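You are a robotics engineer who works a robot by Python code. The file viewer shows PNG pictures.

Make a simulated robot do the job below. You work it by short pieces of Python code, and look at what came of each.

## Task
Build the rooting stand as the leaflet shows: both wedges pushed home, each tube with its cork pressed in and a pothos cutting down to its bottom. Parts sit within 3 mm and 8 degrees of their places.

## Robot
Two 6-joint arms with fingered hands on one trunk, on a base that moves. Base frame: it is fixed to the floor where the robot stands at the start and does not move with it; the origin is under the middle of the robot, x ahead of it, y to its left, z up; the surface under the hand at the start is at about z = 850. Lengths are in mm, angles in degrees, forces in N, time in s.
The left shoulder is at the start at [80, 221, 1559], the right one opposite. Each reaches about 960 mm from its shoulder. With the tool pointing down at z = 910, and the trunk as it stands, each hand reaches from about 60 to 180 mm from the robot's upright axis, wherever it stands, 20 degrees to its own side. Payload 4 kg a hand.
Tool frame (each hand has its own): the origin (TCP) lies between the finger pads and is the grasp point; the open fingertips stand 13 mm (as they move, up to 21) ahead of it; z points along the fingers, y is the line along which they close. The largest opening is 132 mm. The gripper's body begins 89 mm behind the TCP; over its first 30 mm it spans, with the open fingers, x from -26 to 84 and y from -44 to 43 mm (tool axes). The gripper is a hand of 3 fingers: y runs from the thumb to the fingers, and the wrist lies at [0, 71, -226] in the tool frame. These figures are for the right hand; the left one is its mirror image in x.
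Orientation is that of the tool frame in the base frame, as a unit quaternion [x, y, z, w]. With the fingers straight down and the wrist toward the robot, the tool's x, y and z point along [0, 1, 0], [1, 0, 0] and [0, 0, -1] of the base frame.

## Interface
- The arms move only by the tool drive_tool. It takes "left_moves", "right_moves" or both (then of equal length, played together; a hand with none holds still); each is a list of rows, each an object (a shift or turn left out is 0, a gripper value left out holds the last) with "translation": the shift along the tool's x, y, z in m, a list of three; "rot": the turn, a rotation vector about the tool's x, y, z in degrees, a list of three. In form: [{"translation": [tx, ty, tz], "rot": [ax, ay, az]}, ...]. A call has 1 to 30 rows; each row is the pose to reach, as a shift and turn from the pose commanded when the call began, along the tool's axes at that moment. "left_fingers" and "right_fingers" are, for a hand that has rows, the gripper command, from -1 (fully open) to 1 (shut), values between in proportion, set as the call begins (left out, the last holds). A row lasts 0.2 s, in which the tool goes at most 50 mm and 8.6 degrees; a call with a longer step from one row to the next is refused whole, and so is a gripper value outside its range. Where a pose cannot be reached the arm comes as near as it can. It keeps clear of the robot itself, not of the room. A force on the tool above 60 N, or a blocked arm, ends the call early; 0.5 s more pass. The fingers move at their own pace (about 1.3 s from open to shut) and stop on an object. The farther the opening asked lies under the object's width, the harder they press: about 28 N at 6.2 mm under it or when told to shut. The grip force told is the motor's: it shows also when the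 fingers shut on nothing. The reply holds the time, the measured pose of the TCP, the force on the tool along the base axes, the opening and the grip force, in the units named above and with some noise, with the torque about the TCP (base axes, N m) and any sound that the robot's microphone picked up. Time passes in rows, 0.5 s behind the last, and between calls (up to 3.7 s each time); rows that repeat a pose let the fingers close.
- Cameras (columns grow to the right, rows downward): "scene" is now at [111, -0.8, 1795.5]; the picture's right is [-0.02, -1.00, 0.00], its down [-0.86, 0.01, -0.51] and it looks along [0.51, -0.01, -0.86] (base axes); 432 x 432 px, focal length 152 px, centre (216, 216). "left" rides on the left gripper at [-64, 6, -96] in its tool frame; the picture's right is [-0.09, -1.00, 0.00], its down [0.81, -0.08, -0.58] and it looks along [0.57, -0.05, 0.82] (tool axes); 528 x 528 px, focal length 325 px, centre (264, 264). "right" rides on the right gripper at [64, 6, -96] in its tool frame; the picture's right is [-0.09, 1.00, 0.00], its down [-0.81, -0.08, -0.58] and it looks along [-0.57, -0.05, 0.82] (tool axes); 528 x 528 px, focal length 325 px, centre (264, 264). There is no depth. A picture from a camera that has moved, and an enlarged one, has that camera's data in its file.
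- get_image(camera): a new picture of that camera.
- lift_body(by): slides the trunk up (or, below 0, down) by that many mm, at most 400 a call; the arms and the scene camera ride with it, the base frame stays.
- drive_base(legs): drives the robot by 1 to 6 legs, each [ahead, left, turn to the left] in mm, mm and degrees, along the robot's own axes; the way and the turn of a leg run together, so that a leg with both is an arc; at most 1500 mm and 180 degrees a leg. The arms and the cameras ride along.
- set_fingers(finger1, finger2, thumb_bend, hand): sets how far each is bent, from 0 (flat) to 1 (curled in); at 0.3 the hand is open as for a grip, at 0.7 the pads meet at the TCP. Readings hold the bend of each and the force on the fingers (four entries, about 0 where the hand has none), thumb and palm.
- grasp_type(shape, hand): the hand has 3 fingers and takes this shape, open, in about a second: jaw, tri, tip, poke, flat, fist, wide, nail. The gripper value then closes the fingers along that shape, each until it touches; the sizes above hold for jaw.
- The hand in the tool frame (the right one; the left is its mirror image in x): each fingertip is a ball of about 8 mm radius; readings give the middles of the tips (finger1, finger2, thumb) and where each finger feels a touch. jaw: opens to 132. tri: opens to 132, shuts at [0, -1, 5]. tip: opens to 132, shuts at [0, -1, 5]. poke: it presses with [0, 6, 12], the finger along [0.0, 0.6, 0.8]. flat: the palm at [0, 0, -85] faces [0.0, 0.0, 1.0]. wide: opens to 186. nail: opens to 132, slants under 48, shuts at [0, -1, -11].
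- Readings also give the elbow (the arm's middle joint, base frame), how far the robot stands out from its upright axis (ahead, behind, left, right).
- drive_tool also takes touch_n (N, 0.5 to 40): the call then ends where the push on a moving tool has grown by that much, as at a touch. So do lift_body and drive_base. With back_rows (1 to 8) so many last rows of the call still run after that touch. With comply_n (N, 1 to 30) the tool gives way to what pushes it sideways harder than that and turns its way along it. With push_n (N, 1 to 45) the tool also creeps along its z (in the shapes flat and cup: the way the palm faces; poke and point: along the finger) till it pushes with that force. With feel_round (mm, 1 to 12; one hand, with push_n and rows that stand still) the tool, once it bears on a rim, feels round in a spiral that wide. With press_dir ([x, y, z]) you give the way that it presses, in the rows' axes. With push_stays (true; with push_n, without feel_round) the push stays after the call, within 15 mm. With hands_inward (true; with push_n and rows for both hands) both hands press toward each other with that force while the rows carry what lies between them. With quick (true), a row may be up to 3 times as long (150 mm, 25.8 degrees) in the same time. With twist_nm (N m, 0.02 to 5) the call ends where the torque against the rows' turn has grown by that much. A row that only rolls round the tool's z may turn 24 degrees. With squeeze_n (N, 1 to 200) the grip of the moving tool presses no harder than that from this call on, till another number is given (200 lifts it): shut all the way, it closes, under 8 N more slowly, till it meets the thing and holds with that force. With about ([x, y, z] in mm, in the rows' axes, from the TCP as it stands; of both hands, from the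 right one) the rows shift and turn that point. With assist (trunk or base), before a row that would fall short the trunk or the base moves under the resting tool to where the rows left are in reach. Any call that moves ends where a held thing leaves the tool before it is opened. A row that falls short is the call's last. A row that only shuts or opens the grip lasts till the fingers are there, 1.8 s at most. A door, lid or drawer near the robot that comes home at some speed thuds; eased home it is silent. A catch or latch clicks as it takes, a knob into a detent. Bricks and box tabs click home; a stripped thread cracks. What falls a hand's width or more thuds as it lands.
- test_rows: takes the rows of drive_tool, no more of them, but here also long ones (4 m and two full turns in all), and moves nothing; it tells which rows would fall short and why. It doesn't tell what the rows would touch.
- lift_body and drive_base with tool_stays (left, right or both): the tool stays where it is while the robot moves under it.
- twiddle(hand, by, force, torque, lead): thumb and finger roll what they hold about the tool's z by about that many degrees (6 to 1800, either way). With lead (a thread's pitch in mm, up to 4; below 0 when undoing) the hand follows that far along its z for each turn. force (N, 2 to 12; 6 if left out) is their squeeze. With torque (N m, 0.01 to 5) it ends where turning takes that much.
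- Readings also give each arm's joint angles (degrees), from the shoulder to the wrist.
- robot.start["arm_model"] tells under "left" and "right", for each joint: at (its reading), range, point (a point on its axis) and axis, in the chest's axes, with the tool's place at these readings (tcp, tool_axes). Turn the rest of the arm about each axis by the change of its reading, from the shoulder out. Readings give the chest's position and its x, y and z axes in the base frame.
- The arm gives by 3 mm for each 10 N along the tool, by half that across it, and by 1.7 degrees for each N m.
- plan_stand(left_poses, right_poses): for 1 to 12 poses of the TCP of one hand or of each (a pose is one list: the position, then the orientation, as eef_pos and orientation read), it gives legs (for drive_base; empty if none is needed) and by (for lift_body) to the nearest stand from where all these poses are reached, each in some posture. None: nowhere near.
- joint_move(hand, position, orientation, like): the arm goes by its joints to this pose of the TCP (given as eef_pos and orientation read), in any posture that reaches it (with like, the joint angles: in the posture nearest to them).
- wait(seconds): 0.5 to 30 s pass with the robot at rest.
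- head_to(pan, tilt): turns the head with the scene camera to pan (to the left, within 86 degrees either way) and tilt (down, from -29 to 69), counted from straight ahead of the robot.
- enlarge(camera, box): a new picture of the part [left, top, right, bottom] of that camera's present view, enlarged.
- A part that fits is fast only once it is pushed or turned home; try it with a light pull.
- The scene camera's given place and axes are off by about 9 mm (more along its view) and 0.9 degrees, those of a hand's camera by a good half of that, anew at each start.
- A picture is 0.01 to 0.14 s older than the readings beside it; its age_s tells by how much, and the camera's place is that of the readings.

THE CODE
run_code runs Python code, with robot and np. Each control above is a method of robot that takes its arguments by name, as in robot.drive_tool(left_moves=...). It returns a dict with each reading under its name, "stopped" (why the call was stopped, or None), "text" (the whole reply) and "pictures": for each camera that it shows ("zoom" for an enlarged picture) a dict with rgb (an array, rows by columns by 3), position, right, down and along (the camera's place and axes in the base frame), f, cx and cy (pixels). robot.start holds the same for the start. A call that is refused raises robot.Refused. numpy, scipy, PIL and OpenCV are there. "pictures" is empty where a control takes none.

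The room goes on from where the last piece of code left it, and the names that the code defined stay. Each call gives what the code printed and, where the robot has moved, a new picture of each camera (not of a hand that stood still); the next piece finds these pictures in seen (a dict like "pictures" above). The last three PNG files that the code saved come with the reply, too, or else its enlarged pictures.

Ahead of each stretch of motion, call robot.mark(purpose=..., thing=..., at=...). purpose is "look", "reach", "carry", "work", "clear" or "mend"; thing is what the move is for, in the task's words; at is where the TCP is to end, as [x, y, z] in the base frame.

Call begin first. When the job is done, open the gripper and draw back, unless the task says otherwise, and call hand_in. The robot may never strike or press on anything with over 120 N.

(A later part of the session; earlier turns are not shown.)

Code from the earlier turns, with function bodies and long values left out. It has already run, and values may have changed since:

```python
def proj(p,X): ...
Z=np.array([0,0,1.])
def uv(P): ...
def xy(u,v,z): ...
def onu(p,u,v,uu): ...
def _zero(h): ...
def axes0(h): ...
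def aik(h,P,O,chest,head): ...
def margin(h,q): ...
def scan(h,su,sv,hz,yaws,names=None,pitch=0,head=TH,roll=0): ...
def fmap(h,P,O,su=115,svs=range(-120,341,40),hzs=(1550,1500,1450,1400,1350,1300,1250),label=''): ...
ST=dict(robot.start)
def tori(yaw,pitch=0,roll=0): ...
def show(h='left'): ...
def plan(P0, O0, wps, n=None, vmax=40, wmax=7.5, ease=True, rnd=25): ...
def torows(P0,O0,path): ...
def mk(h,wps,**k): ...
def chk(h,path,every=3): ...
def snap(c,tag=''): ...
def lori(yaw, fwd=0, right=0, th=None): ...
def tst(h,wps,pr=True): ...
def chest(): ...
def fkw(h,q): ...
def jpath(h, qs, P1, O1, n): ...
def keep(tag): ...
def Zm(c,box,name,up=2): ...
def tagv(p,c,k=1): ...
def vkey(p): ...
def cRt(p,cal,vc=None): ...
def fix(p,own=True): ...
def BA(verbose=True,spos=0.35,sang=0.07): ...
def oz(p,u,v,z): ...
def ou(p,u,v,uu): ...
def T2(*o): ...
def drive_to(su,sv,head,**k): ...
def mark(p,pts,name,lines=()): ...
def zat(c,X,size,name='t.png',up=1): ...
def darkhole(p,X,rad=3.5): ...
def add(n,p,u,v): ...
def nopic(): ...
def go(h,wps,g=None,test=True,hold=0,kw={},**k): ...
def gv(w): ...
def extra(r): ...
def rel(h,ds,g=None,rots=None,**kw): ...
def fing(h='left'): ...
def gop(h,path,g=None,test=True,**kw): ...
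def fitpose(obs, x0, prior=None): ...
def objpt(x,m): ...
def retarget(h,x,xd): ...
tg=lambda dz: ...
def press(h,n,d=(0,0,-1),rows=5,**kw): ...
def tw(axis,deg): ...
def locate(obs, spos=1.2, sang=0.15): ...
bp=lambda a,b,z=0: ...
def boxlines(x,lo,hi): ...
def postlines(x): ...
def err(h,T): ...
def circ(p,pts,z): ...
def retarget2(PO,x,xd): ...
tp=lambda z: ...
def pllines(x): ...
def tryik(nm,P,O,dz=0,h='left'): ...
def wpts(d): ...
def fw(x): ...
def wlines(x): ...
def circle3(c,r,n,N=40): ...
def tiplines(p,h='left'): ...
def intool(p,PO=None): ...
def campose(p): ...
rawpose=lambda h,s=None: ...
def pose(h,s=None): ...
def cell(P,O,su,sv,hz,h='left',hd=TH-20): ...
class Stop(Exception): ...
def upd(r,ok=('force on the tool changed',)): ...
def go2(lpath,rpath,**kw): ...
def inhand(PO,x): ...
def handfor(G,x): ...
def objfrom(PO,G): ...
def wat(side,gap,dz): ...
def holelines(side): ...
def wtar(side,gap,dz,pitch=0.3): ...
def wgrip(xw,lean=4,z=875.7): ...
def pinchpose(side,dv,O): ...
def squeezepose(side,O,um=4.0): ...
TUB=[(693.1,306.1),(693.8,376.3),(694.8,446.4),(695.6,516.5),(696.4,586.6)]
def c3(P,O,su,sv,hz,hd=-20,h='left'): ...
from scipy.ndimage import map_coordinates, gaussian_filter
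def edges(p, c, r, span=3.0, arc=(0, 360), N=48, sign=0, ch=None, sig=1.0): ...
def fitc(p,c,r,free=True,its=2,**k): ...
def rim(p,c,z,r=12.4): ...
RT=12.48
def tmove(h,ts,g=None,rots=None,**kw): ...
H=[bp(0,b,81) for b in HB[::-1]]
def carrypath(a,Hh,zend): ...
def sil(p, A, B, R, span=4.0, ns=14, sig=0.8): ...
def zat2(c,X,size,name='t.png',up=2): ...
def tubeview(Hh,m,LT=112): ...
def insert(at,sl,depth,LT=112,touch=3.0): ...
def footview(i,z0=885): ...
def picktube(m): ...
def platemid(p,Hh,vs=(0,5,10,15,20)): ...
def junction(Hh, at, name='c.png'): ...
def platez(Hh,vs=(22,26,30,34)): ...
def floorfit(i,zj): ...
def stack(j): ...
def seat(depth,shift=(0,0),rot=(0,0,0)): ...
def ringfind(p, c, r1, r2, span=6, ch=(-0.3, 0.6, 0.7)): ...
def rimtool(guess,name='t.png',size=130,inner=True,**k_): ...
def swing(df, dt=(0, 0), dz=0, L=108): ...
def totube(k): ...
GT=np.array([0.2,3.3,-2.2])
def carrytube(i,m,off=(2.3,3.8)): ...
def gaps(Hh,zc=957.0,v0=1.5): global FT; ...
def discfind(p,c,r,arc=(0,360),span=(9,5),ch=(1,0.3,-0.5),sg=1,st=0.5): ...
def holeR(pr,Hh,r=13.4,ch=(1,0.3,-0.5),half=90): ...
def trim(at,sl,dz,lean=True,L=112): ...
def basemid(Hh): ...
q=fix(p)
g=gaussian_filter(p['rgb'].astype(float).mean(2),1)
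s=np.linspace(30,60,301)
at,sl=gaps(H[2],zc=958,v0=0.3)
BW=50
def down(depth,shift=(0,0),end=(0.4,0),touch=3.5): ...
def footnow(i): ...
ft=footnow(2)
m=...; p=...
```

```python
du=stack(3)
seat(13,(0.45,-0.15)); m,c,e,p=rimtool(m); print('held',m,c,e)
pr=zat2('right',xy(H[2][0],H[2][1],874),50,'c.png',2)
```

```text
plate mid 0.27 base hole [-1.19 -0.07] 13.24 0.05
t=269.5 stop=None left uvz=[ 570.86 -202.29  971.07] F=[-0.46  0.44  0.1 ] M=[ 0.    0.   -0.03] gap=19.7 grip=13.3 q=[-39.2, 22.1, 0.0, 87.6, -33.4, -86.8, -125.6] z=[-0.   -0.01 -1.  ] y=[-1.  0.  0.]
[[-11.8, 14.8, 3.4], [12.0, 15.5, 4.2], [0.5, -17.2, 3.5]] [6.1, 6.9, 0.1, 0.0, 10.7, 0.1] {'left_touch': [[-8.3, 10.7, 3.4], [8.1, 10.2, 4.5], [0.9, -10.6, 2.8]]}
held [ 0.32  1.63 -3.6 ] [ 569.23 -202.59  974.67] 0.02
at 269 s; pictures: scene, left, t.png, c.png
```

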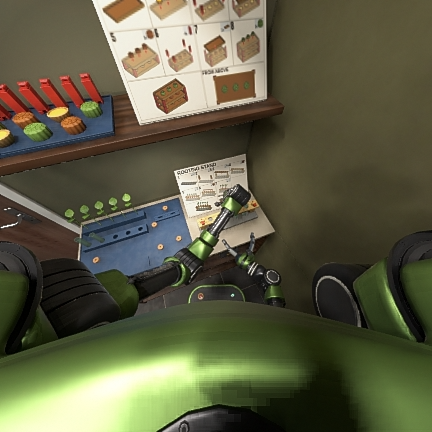

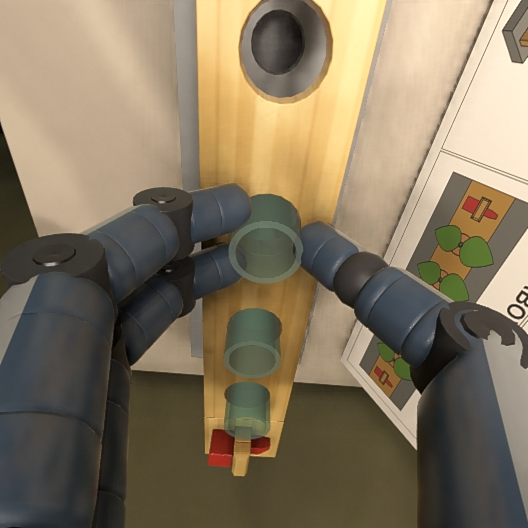

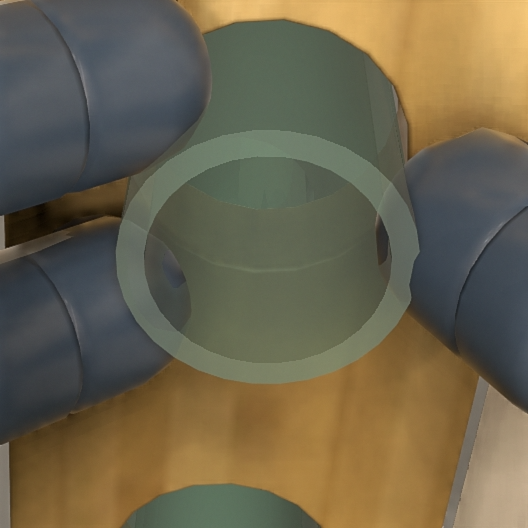

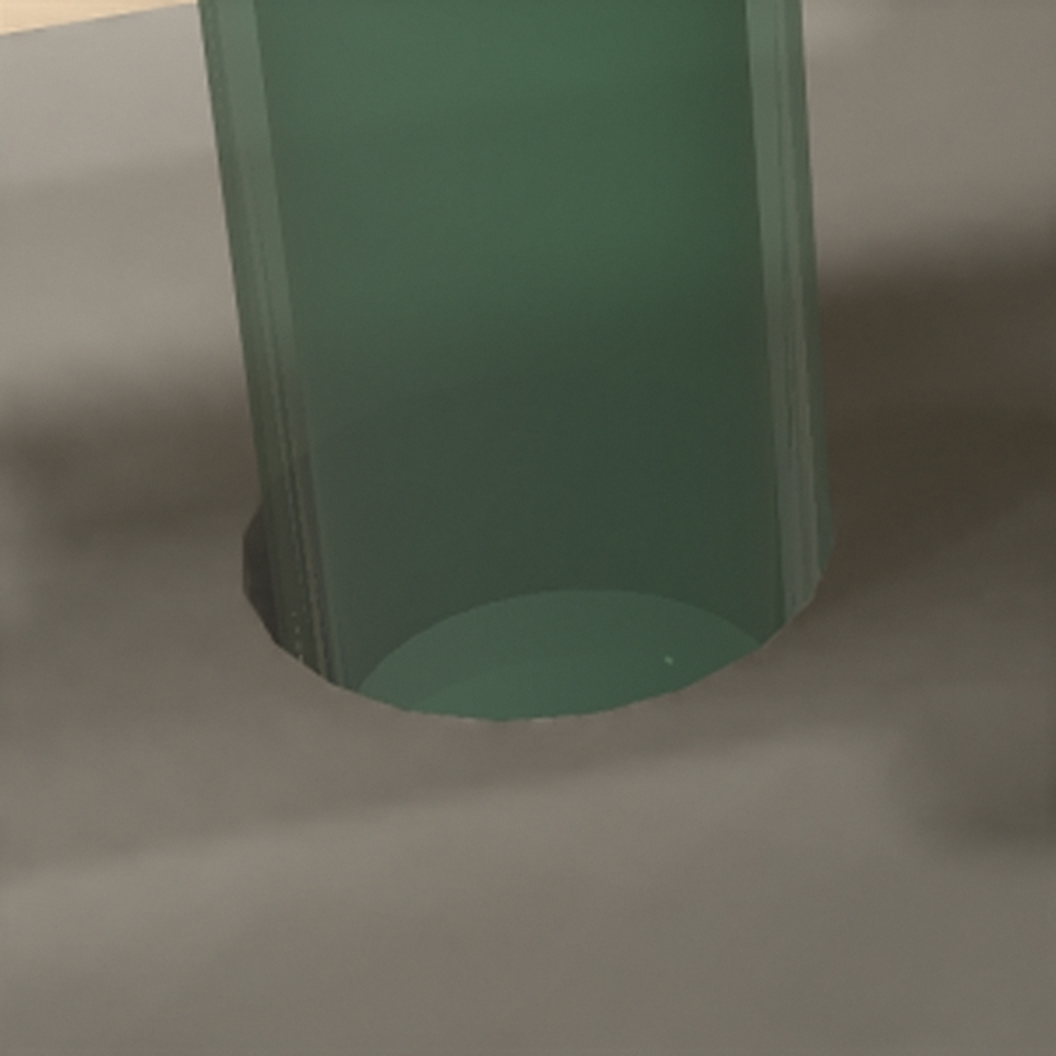

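```python
def picktube(m):
    d=m-GT
    tmove('left',[d*[.7,.7,.3],d*[.95,.95,.75],d])
    m,c,e,p=rimtool(GT); print('rim',m,e)
    if abs(m[0]-GT[0])>1.3 or abs(m[1]-GT[1])>1.6 or m[2]>-0.8:
        tmove('left',[m-GT]); m,c,e,p=rimtool(GT); print('rim',m,e)
    if abs(m[0]-GT[0])>1.3 or abs(m[1]-GT[1])>1.6: raise Stop('off centre')
    tmove('left',[(0,0,0)],g=gv(16.7)); fing()
    m,c,e,p=rimtool(GT); print('held',m,e)
    if abs(m[0])>1.8 or ST['left_gripper_force']<8: raise Stop('poor grip')
    return m
TUB[3]=(696.6,515.6); TUB[4]=(697.6,585.6)
GT=np.array([0.2,3.1,-2.0])
m=totube(3)
pr=zat2('right',xy(H[1][0],H[1][1],925),220,'c.png',2)
m=picktube(m)
OPL=tw((0,1,0),0.4)@tw((1,0,0),-0.2)@tori(180)
m=carrytube(3,m,off=(2.0,2.5))
at,sl=gaps(H[3],zc=972,v0=0.5)
```

```text
t=270.8 stop=None left uvz=[ 571.52 -202.59  968.42] F=[ 0.71 -0.01  0.  ] M=[-0.    0.01 -0.01] gap=35.5 grip=0.1 q=[-39.3, 22.1, 0.0, 87.4, -33.4, -86.7, -125.5] z=[-0. -0. -1.] y=[-1.  0.  0.]
t=276.0 stop=None left uvz=[694.07 520.85 998.23] F=[0.64 0.49 0.  ] M=[ 0.02 -0.03 -0.03] gap=35.8 grip=0.1 q=[47.0, 18.2, 0.0, 98.4, -23.6, -83.5, -146.1] z=[ 0.  0. -1.] y=[-0.42 -0.91 -0.  ]
rim [ 4.75  3.69 24.18] [696.84 515.51 974.05] 0.01
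t=277.2 stop=None left uvz=[698.6  518.58 974.34] F=[0.5  0.07 0.5 ] M=[ 0.01 -0.02  0.01] gap=35.8 grip=0.2 q=[46.4, 17.4, 0.0, 95.2, -24.2, -80.2, -144.1] z=[ 0. -0. -1.] y=[-0.42 -0.91  0.  ]
rim [-0.52  2.55 -0.82] 0.01
t=278.6 stop=None left uvz=[698.49 518.46 974.15] F=[ 0.26 -1.18  1.5 ] M=[-0.01  0.02 -0.01] gap=20.0 grip=14.7 q=[46.4, 17.3, 0.0, 95.2, -24.1, -80.2, -144.1] z=[ 0. -0. -1.] y=[-0.42 -0.91  0.  ]
[[-12.3, 15.2, 4.4], [11.9, 15.9, 4.7], [0.0, -15.8, 3.8]] [7.4, 8.7, 0.0, 0.0, 14.3, 0.1] {'left_touch': [[-7.4, 12.2, 3.7], [8.1, 11.4, 4.9], [1.0, -10.3, 3.2]]}
held [ 0.68  3.17 -1.58] 0.04
t=284.3 stop=None left uvz=[ 572.85 -146.88 1074.87] F=[ 0.22 -0.17 -0.6 ] M=[-0.03 -0.02  0.  ] gap=18.8 grip=6.0 q=[-35.4, 22.1, 0.0, 106.8, -32.1, -101.6, -138.9] z=[-0.01 -0.01 -1.  ] y=[-1.   -0.    0.01]
[[-12.4, 15.7, 5.2], [11.9, 15.9, 4.7], [0.1, -17.1, 4.3]] [2.5, 3.6, 0.0, 0.1, 4.9, 0.0] {'left_touch': [[-7.1, 10.7, 5.3], [7.7, 11.9, 4.0], [0.9, -10.9, 4.6]]}
held [ 0.34  2.39 -1.23] 0.03
left off 0.5 0.8 k 0.958 hole [-1.26  0.5   0.  ] (np.float64(49.8), np.float64(0.03))
right off -2.2 -1.9 k 1.012 hole [2.82 0.03 0.  ] 0.04
off [ 0.49 -2.38] lean over 110 [0.84 1.35] rim off foot u 0.78 edge over rim 11.2
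at 284 s; pictures: scene, left, a.png, b.png, t.png
```

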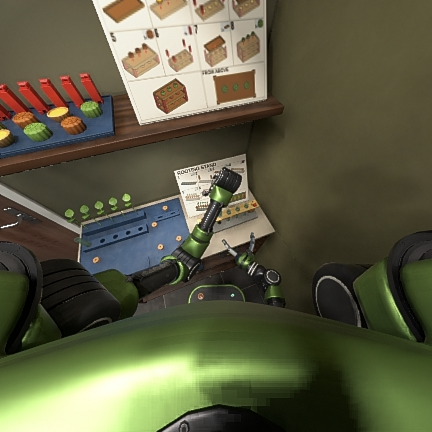

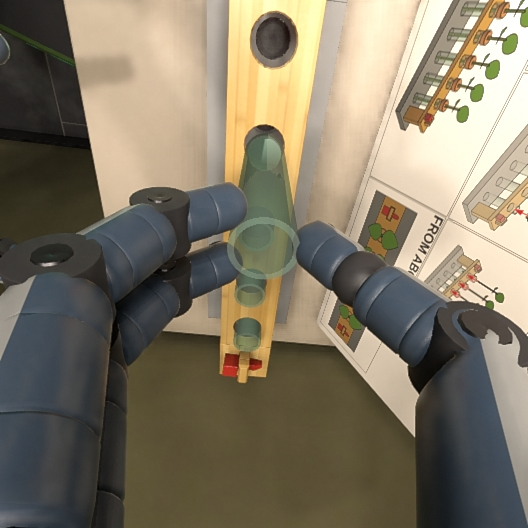

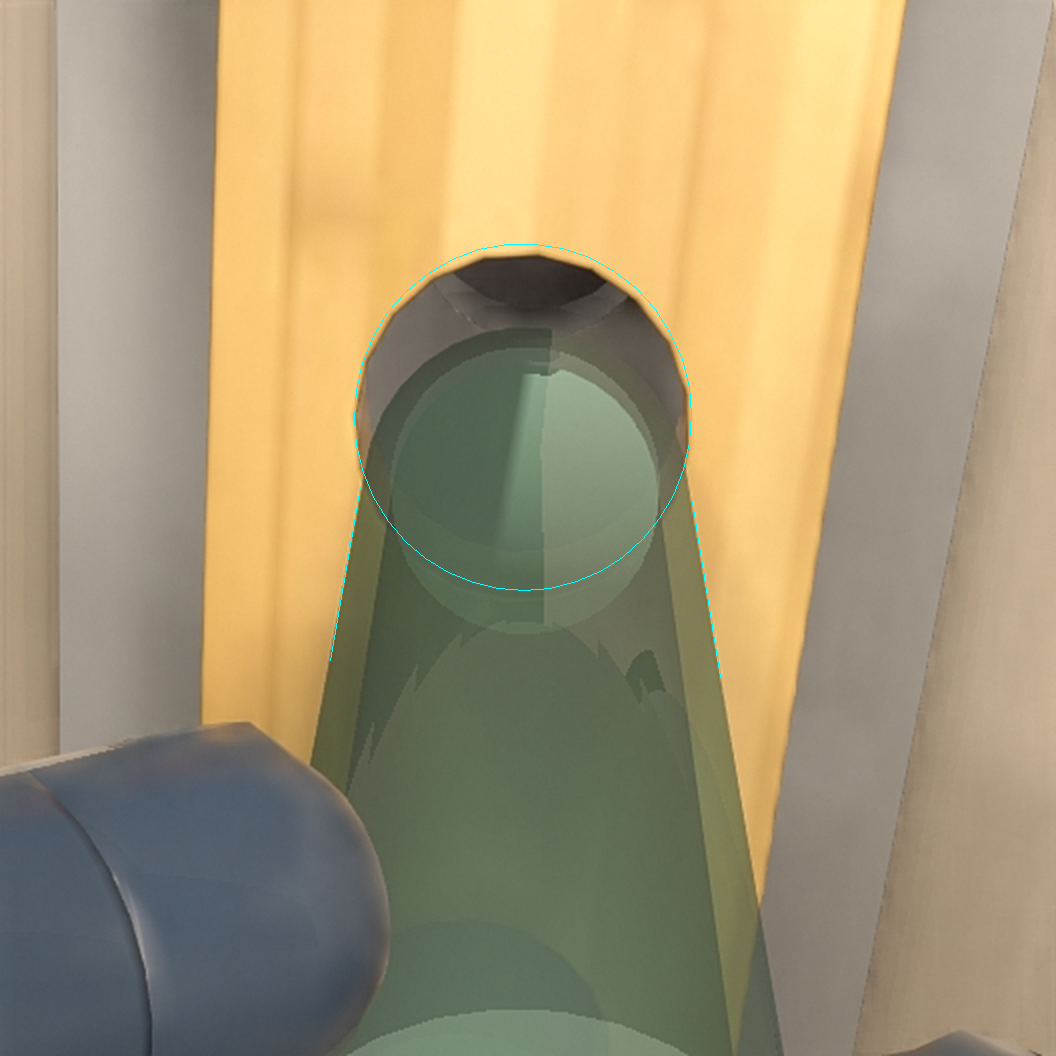

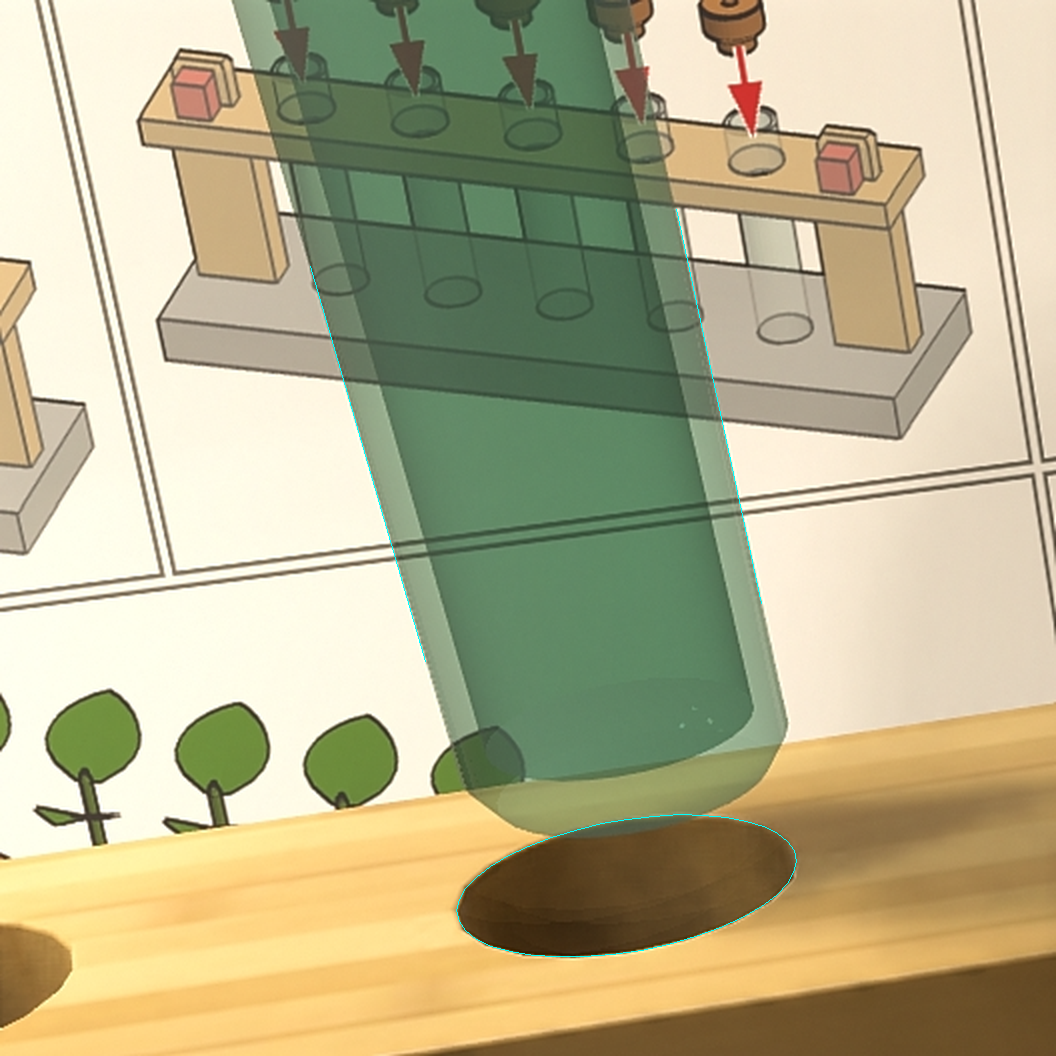

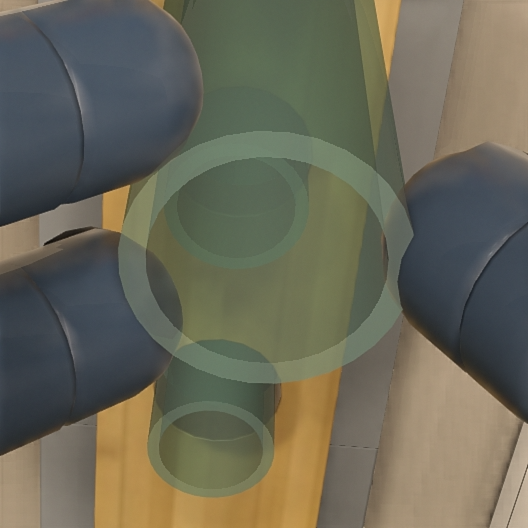

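```python
trim(at,sl,-7.3,L=121); fing()
at,sl=gaps(H[3],zc=960,v0=0.0)
if np.hypot(*at)>0.45 and np.hypot(*at)<2:
    trim(at*0.85,sl,-2.0,lean=False); at,sl=gaps(H[3],zc=958,v0=0.0)
```

```text
t=285.1 stop=None left uvz=[ 571.24 -141.54 1069.39] F=[-0.52  0.13 -0.4 ] M=[-0.01  0.01  0.02] gap=18.8 grip=6.6 q=[-35.6, 21.3, 0.0, 107.0, -32.6, -101.3, -138.8] z=[-0.01  0.01 -1.  ] y=[-1.   -0.    0.01]
[[-12.4, 15.7, 5.2], [11.9, 15.9, 4.7], [0.1, -17.1, 4.3]] [2.6, 3.6, 0.1, 0.1, 5.1, 0.0] {'left_touch': [[-7.2, 10.3, 5.1], [8.3, 11.0, 4.8], [0.6, -10.9, 3.5]]}
left off -1.4 -1.2 k 1.074 hole [-0.31  0.    0.  ] (np.float64(49.9), np.float64(0.03))
right off 2.5 2.6 k 1.02 hole [3.   0.06 0.  ] 0.05
off [-1.67  2.34] lean over 110 [0.57 0.48] rim off foot u 0.41 edge over rim 5.3
at 285 s; pictures: scene, left, a.png, b.png, t.png
```

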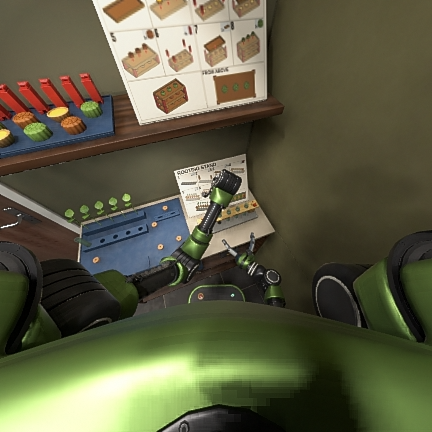

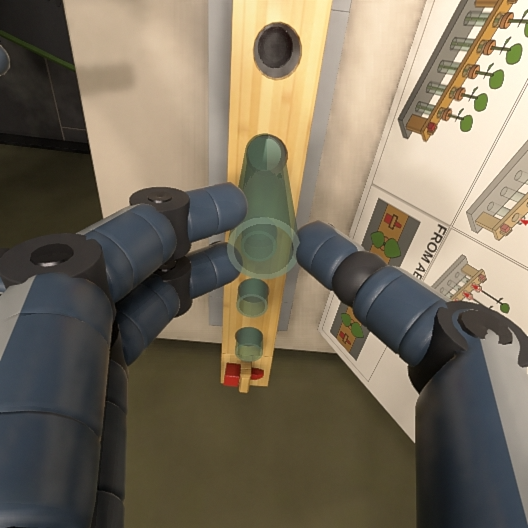

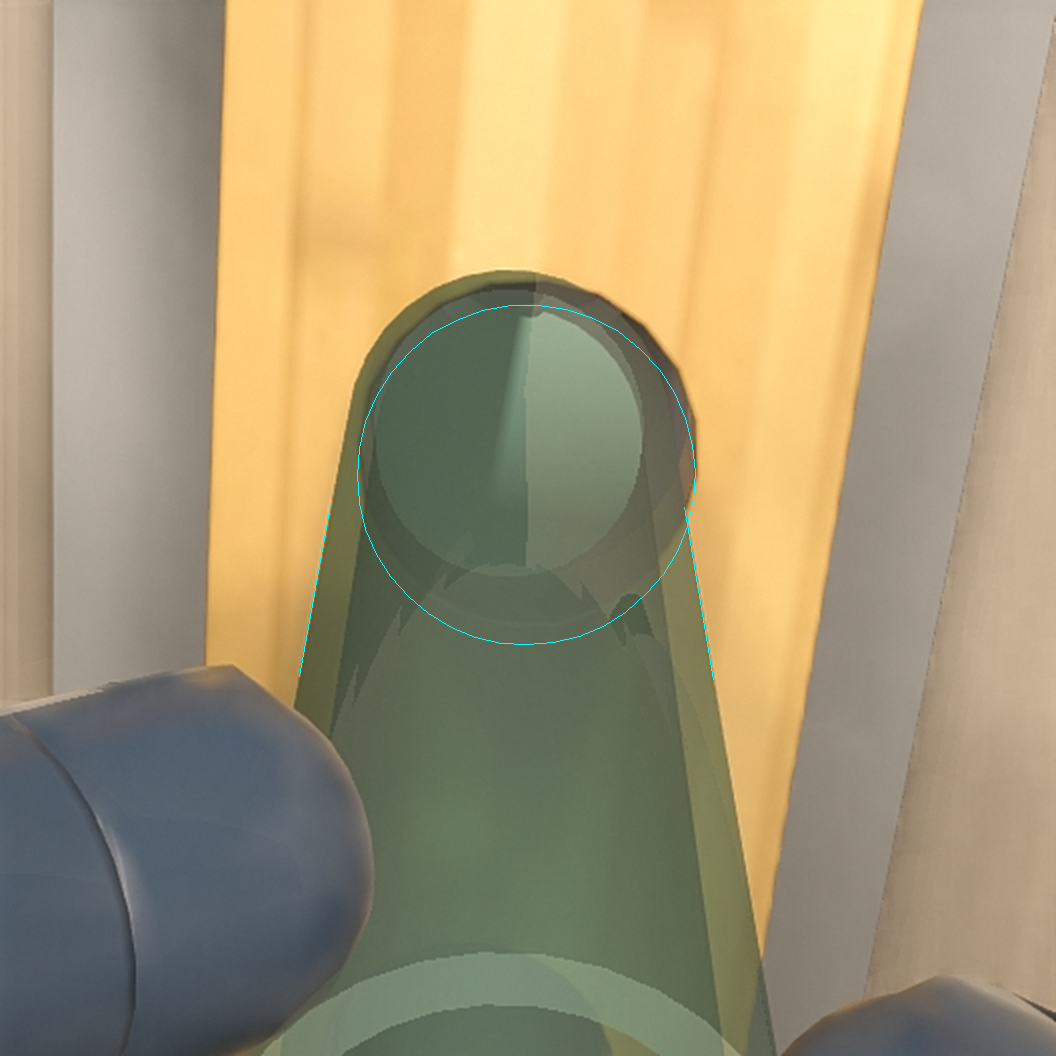

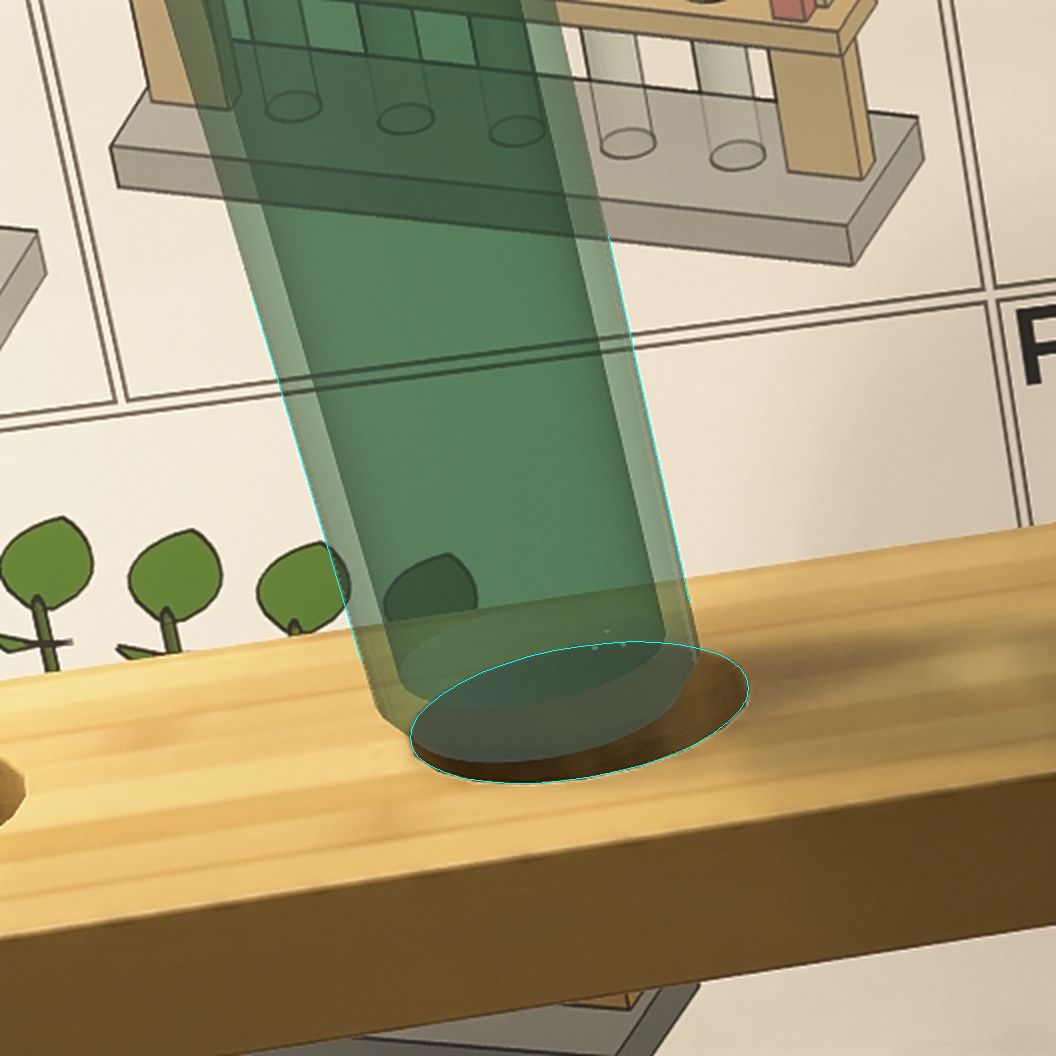

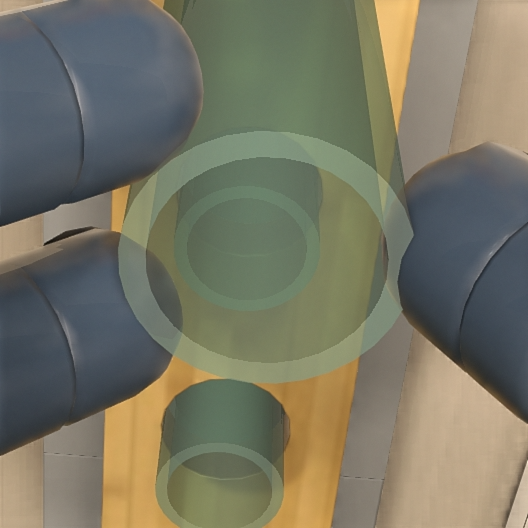

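```python
trim(at*0.7,sl,-0.8,lean=False); at,sl=gaps(H[3],zc=960,v0=0.5)
```

```text
t=285.7 stop=None left uvz=[ 571.81 -144.53 1068.99] F=[-0.33 -0.55 -0.5 ] M=[ 0.01 -0.01  0.02] gap=18.8 grip=5.8 q=[-35.5, 21.4, 0.0, 106.5, -32.5, -101.0, -138.7] z=[-0.01  0.   -1.  ] y=[-1.    0.    0.01]
left off 0.1 0.3 k 1.012 hole [-1.58  0.5   0.  ] (np.float64(50.0), np.float64(0.02))
right off 1.2 1.3 k 1.012 hole [ 2.76 -0.    0.  ] 0.04
off [-0.02  1.18] lean over 110 [0.58 0.48] rim off foot u 0.58 edge over rim 5.0
at 286 s; pictures: scene, a.png, b.png, t.png
```

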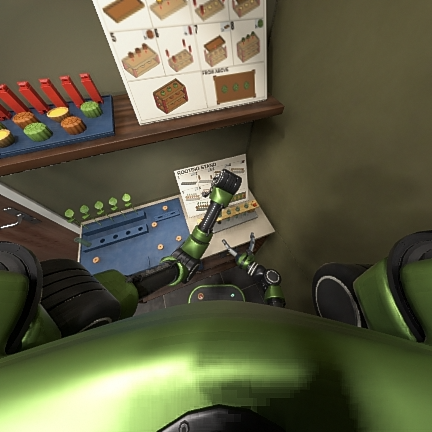

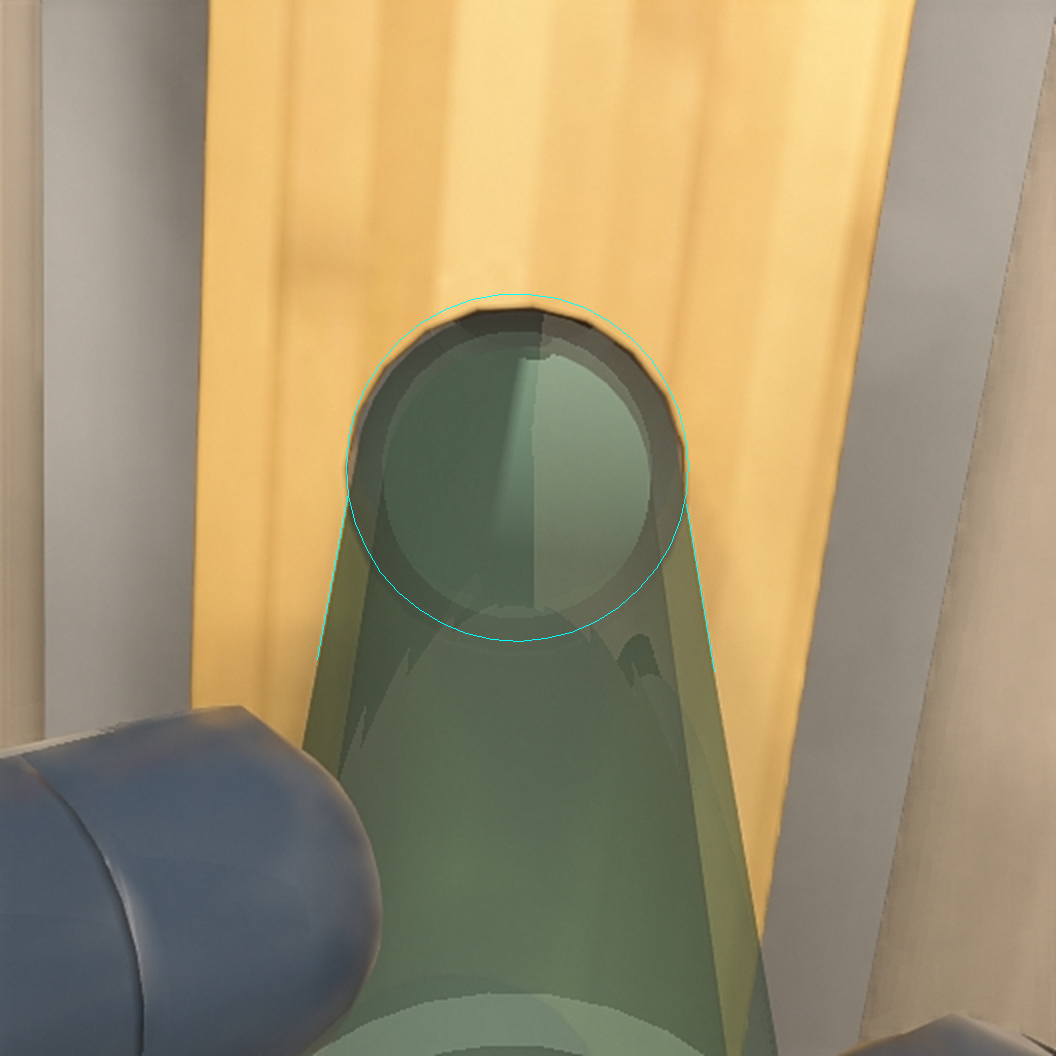

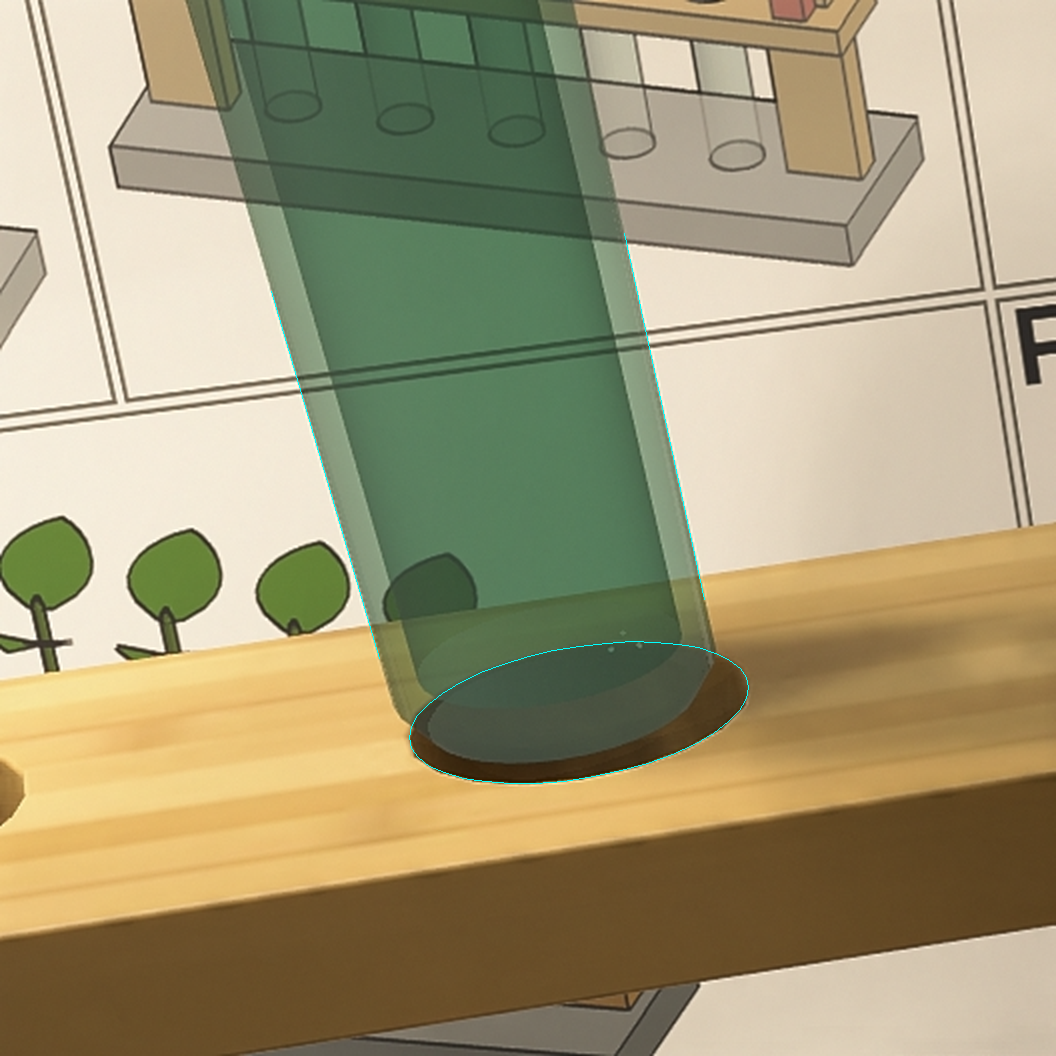

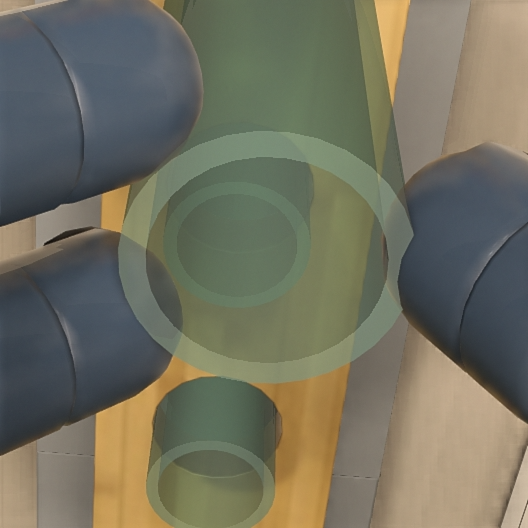

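```python
trim(at*0.9,sl,-2.6,lean=False); at,sl=gaps(H[3],zc=958,v0=0.0)
if np.hypot(*at)<0.62:
    down(78,-at*0.6,end=(0.0,0)); fing(); ft=footnow(3)
```

```text
t=286.2 stop=None left uvz=[ 573.37 -144.38 1068.22] F=[ 0.59  0.08 -0.5 ] M=[ 0.03 -0.01 -0.02] gap=18.8 grip=6.4 q=[-35.4, 21.5, 0.0, 106.1, -32.4, -100.6, -138.5] z=[-0.01  0.   -1.  ] y=[-1.   -0.    0.01]
left off 1.5 1.6 k 1.02 hole [-1.21  0.    0.  ] (np.float64(50.2), np.float64(0.02))
right off -0.0 0.1 k 1.004 hole [ 2.75 -0.01  0.  ] 0.04
off [1.48 0.12] lean over 110 [0.28 0.45] rim off foot u 0.28 edge over rim 4.2
at 286 s; pictures: scene, a.png, b.png, t.png
```

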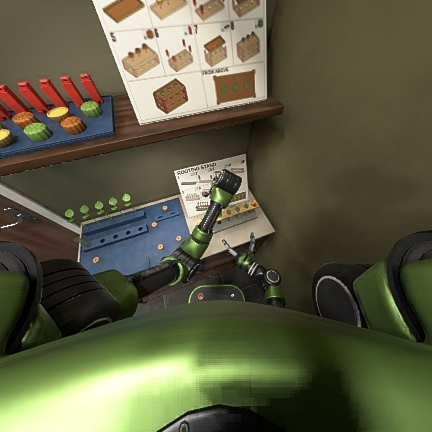

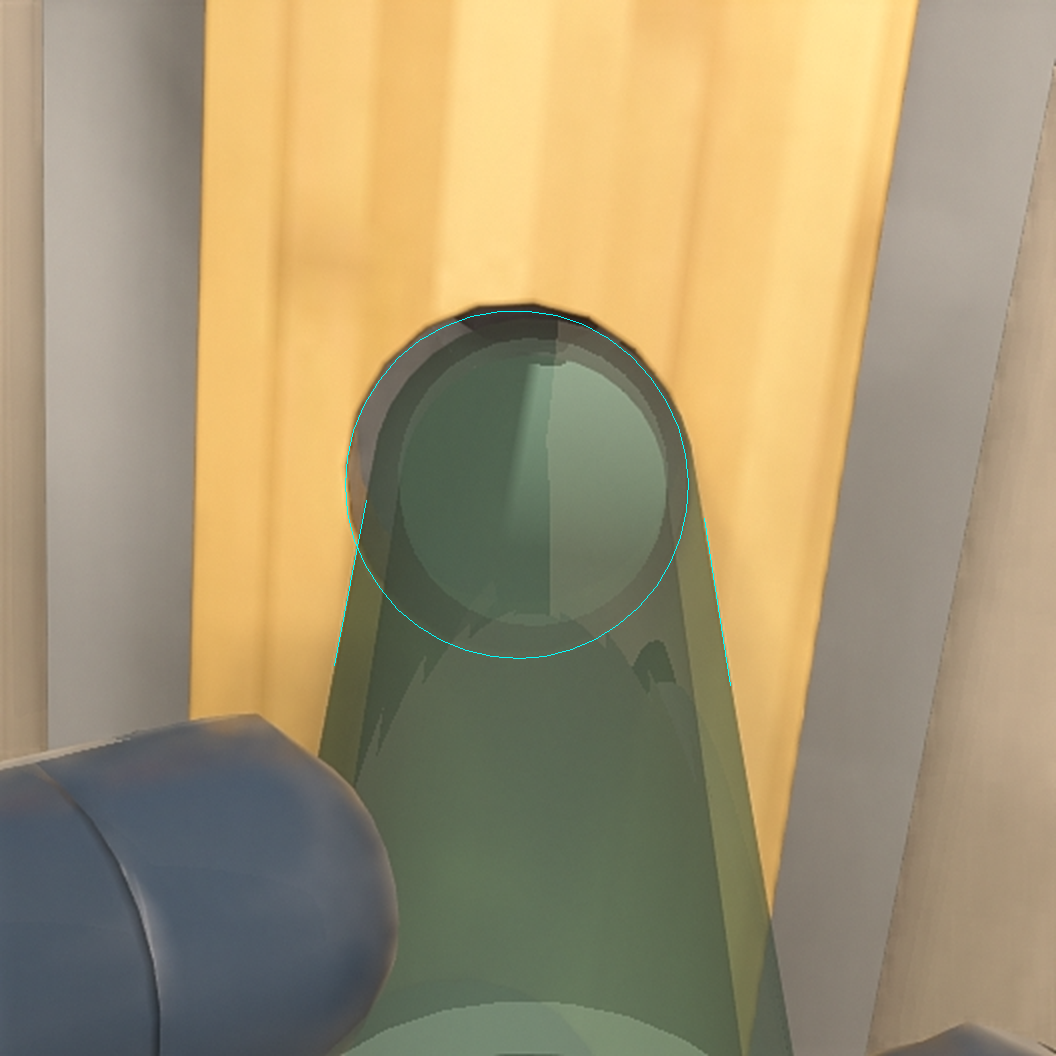

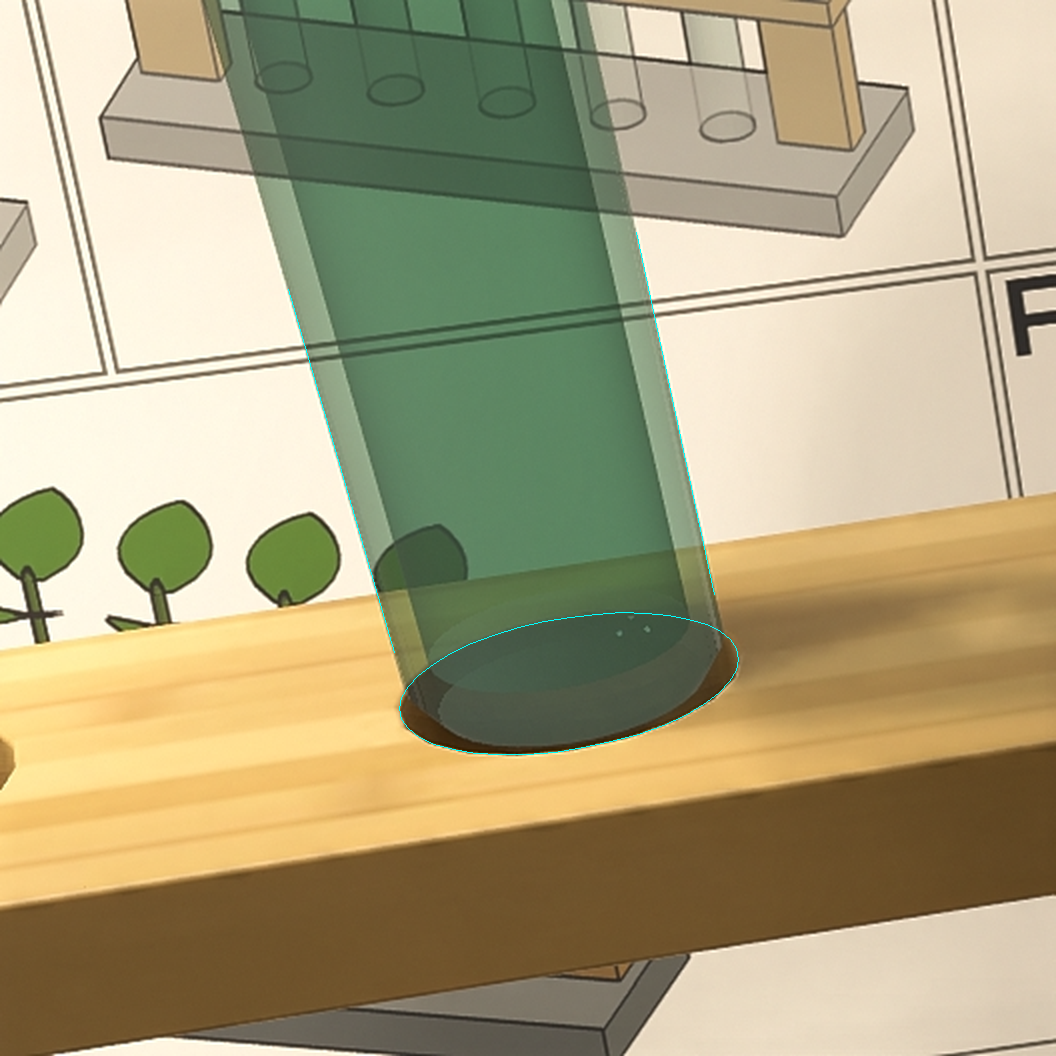

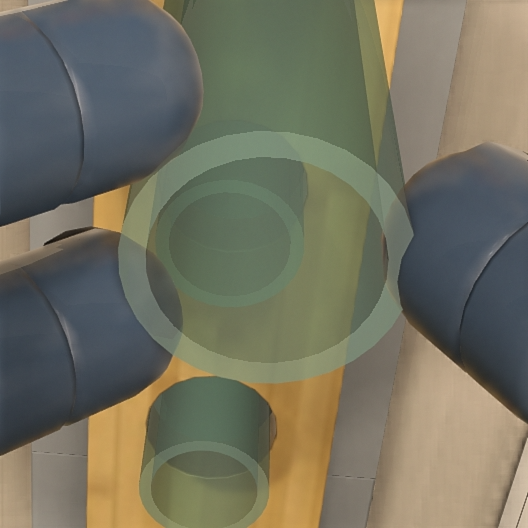

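```python
rel('left',[(-1.1,-0.05,-1.2)]); at,sl=gaps(H[3],zc=958,v0=0.3)
if np.hypot(*at)<0.62:
    down(77,-at*0.5,end=(0.0,0)); fing(); ft=footnow(3)
```

```text
t=286.7 stop=None left uvz=[ 572.73 -146.46 1066.2 ] F=[-0.46 -1.07 -0.4 ] M=[-0.02  0.02  0.02] gap=18.8 grip=6.6 q=[-35.6, 21.4, 0.0, 106.0, -32.5, -100.6, -138.4] z=[-0.01  0.   -1.  ] y=[-1.   -0.    0.01]
left off 0.4 0.6 k 0.981 hole [-1.04  0.3   0.  ] (np.float64(50.0), np.float64(0.03))
right off -0.5 -0.4 k 1.012 hole [2.79 0.02 0.  ] 0.05
off [ 0.41 -0.48] lean over 110 [0.58 0.48] rim off foot u 0.55 edge over rim 2.2
at 287 s; pictures: scene, a.png, b.png, t.png
```

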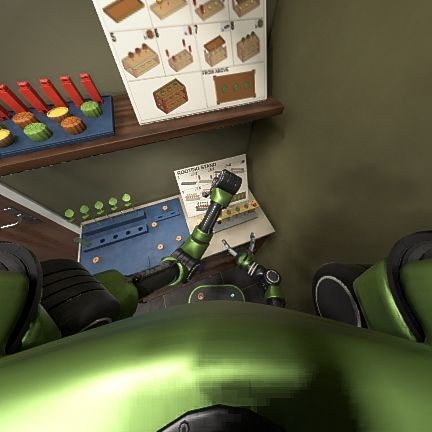

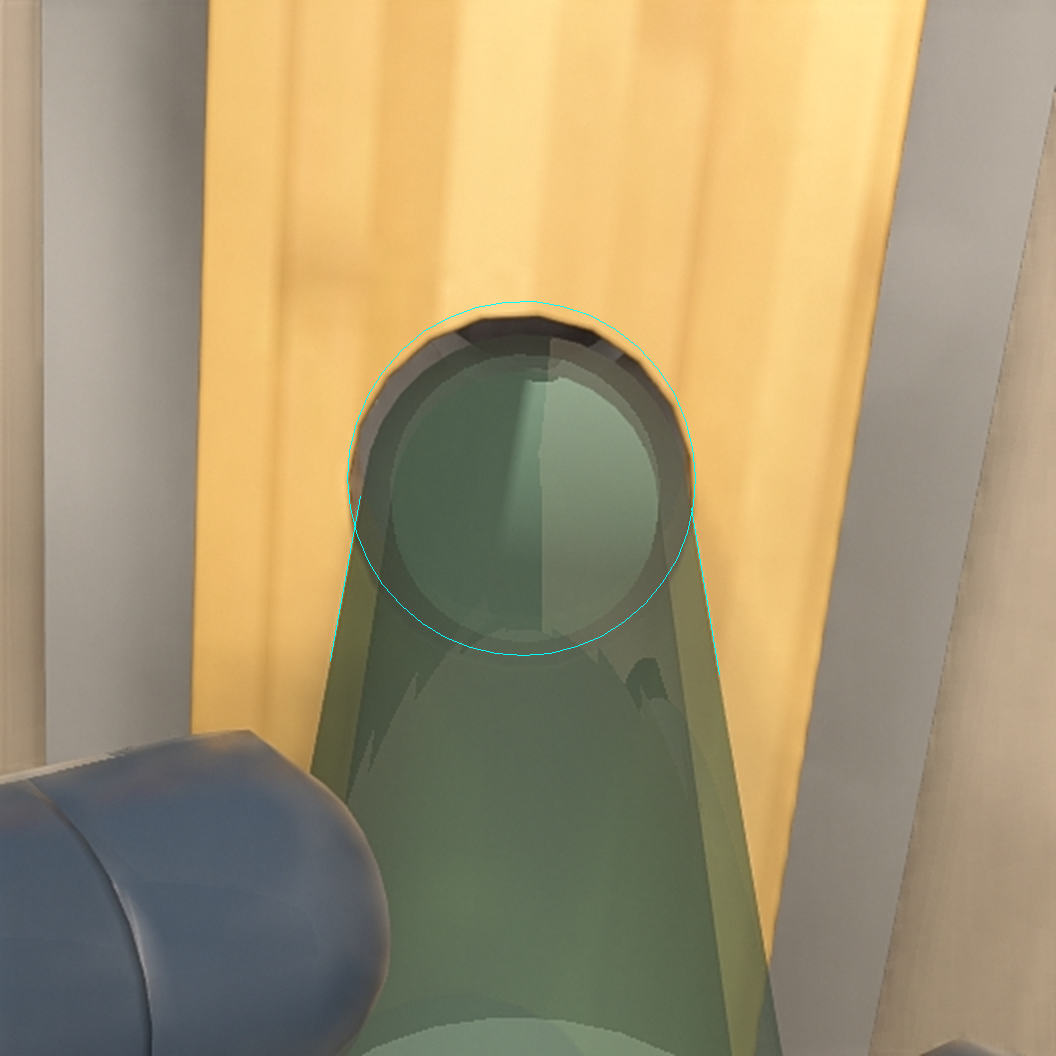

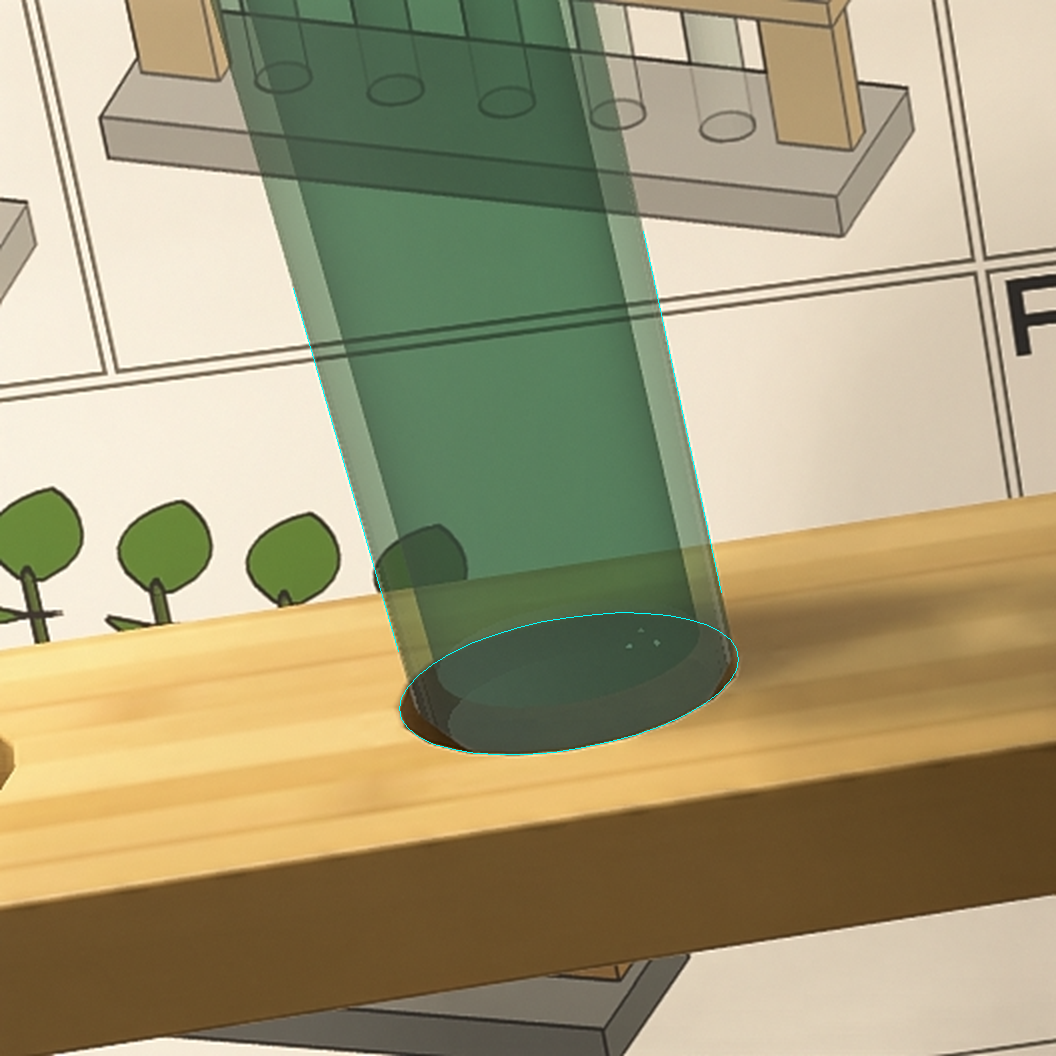

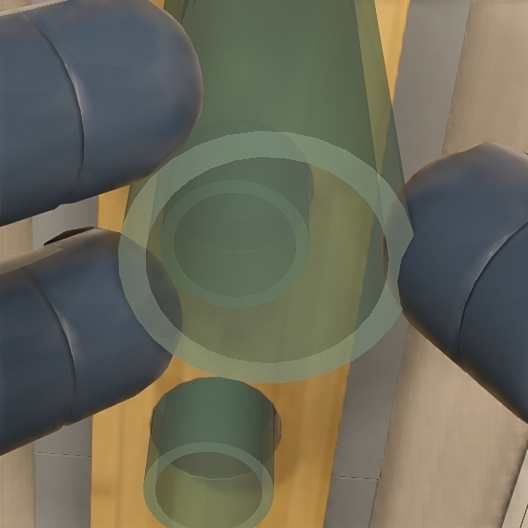

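```python
down(78,(-0.1,0.15),end=(0.0,0)); fing(); ft=footnow(3)
```

```text
t=290.5 stop=None left uvz=[ 572.85 -143.8   988.93] F=[-0.34  0.26 -0.1 ] M=[ 0.01 -0.04 -0.02] gap=18.8 grip=6.4 q=[-35.7, 16.2, 0.0, 99.4, -32.2, -90.3, -131.9] z=[ 0.  0. -1.] y=[-1.  0. -0.]
[[-12.4, 15.7, 5.2], [11.9, 15.9, 4.7], [0.1, -17.1, 4.3]] [2.5, 3.6, 0.0, 0.1, 5.0, 0.0] {'left_touch': [[-6.4, 10.8, 5.0], [7.6, 11.4, 4.5], [0.7, -10.9, 4.2]]}
base mid [-0.1  -0.16 -0.09 -0.14 -0.07] [100.4 100.3 100.6 100.5 100.5]
foot off 0.56 -0.27 edge over rim 5.9 lat at plate -0.11 rim u off base 0.13 held [ 0.54  2.36 -0.9 ] fit 0.05
at 290 s; pictures: scene, left, t.png, a.png, b.png
```

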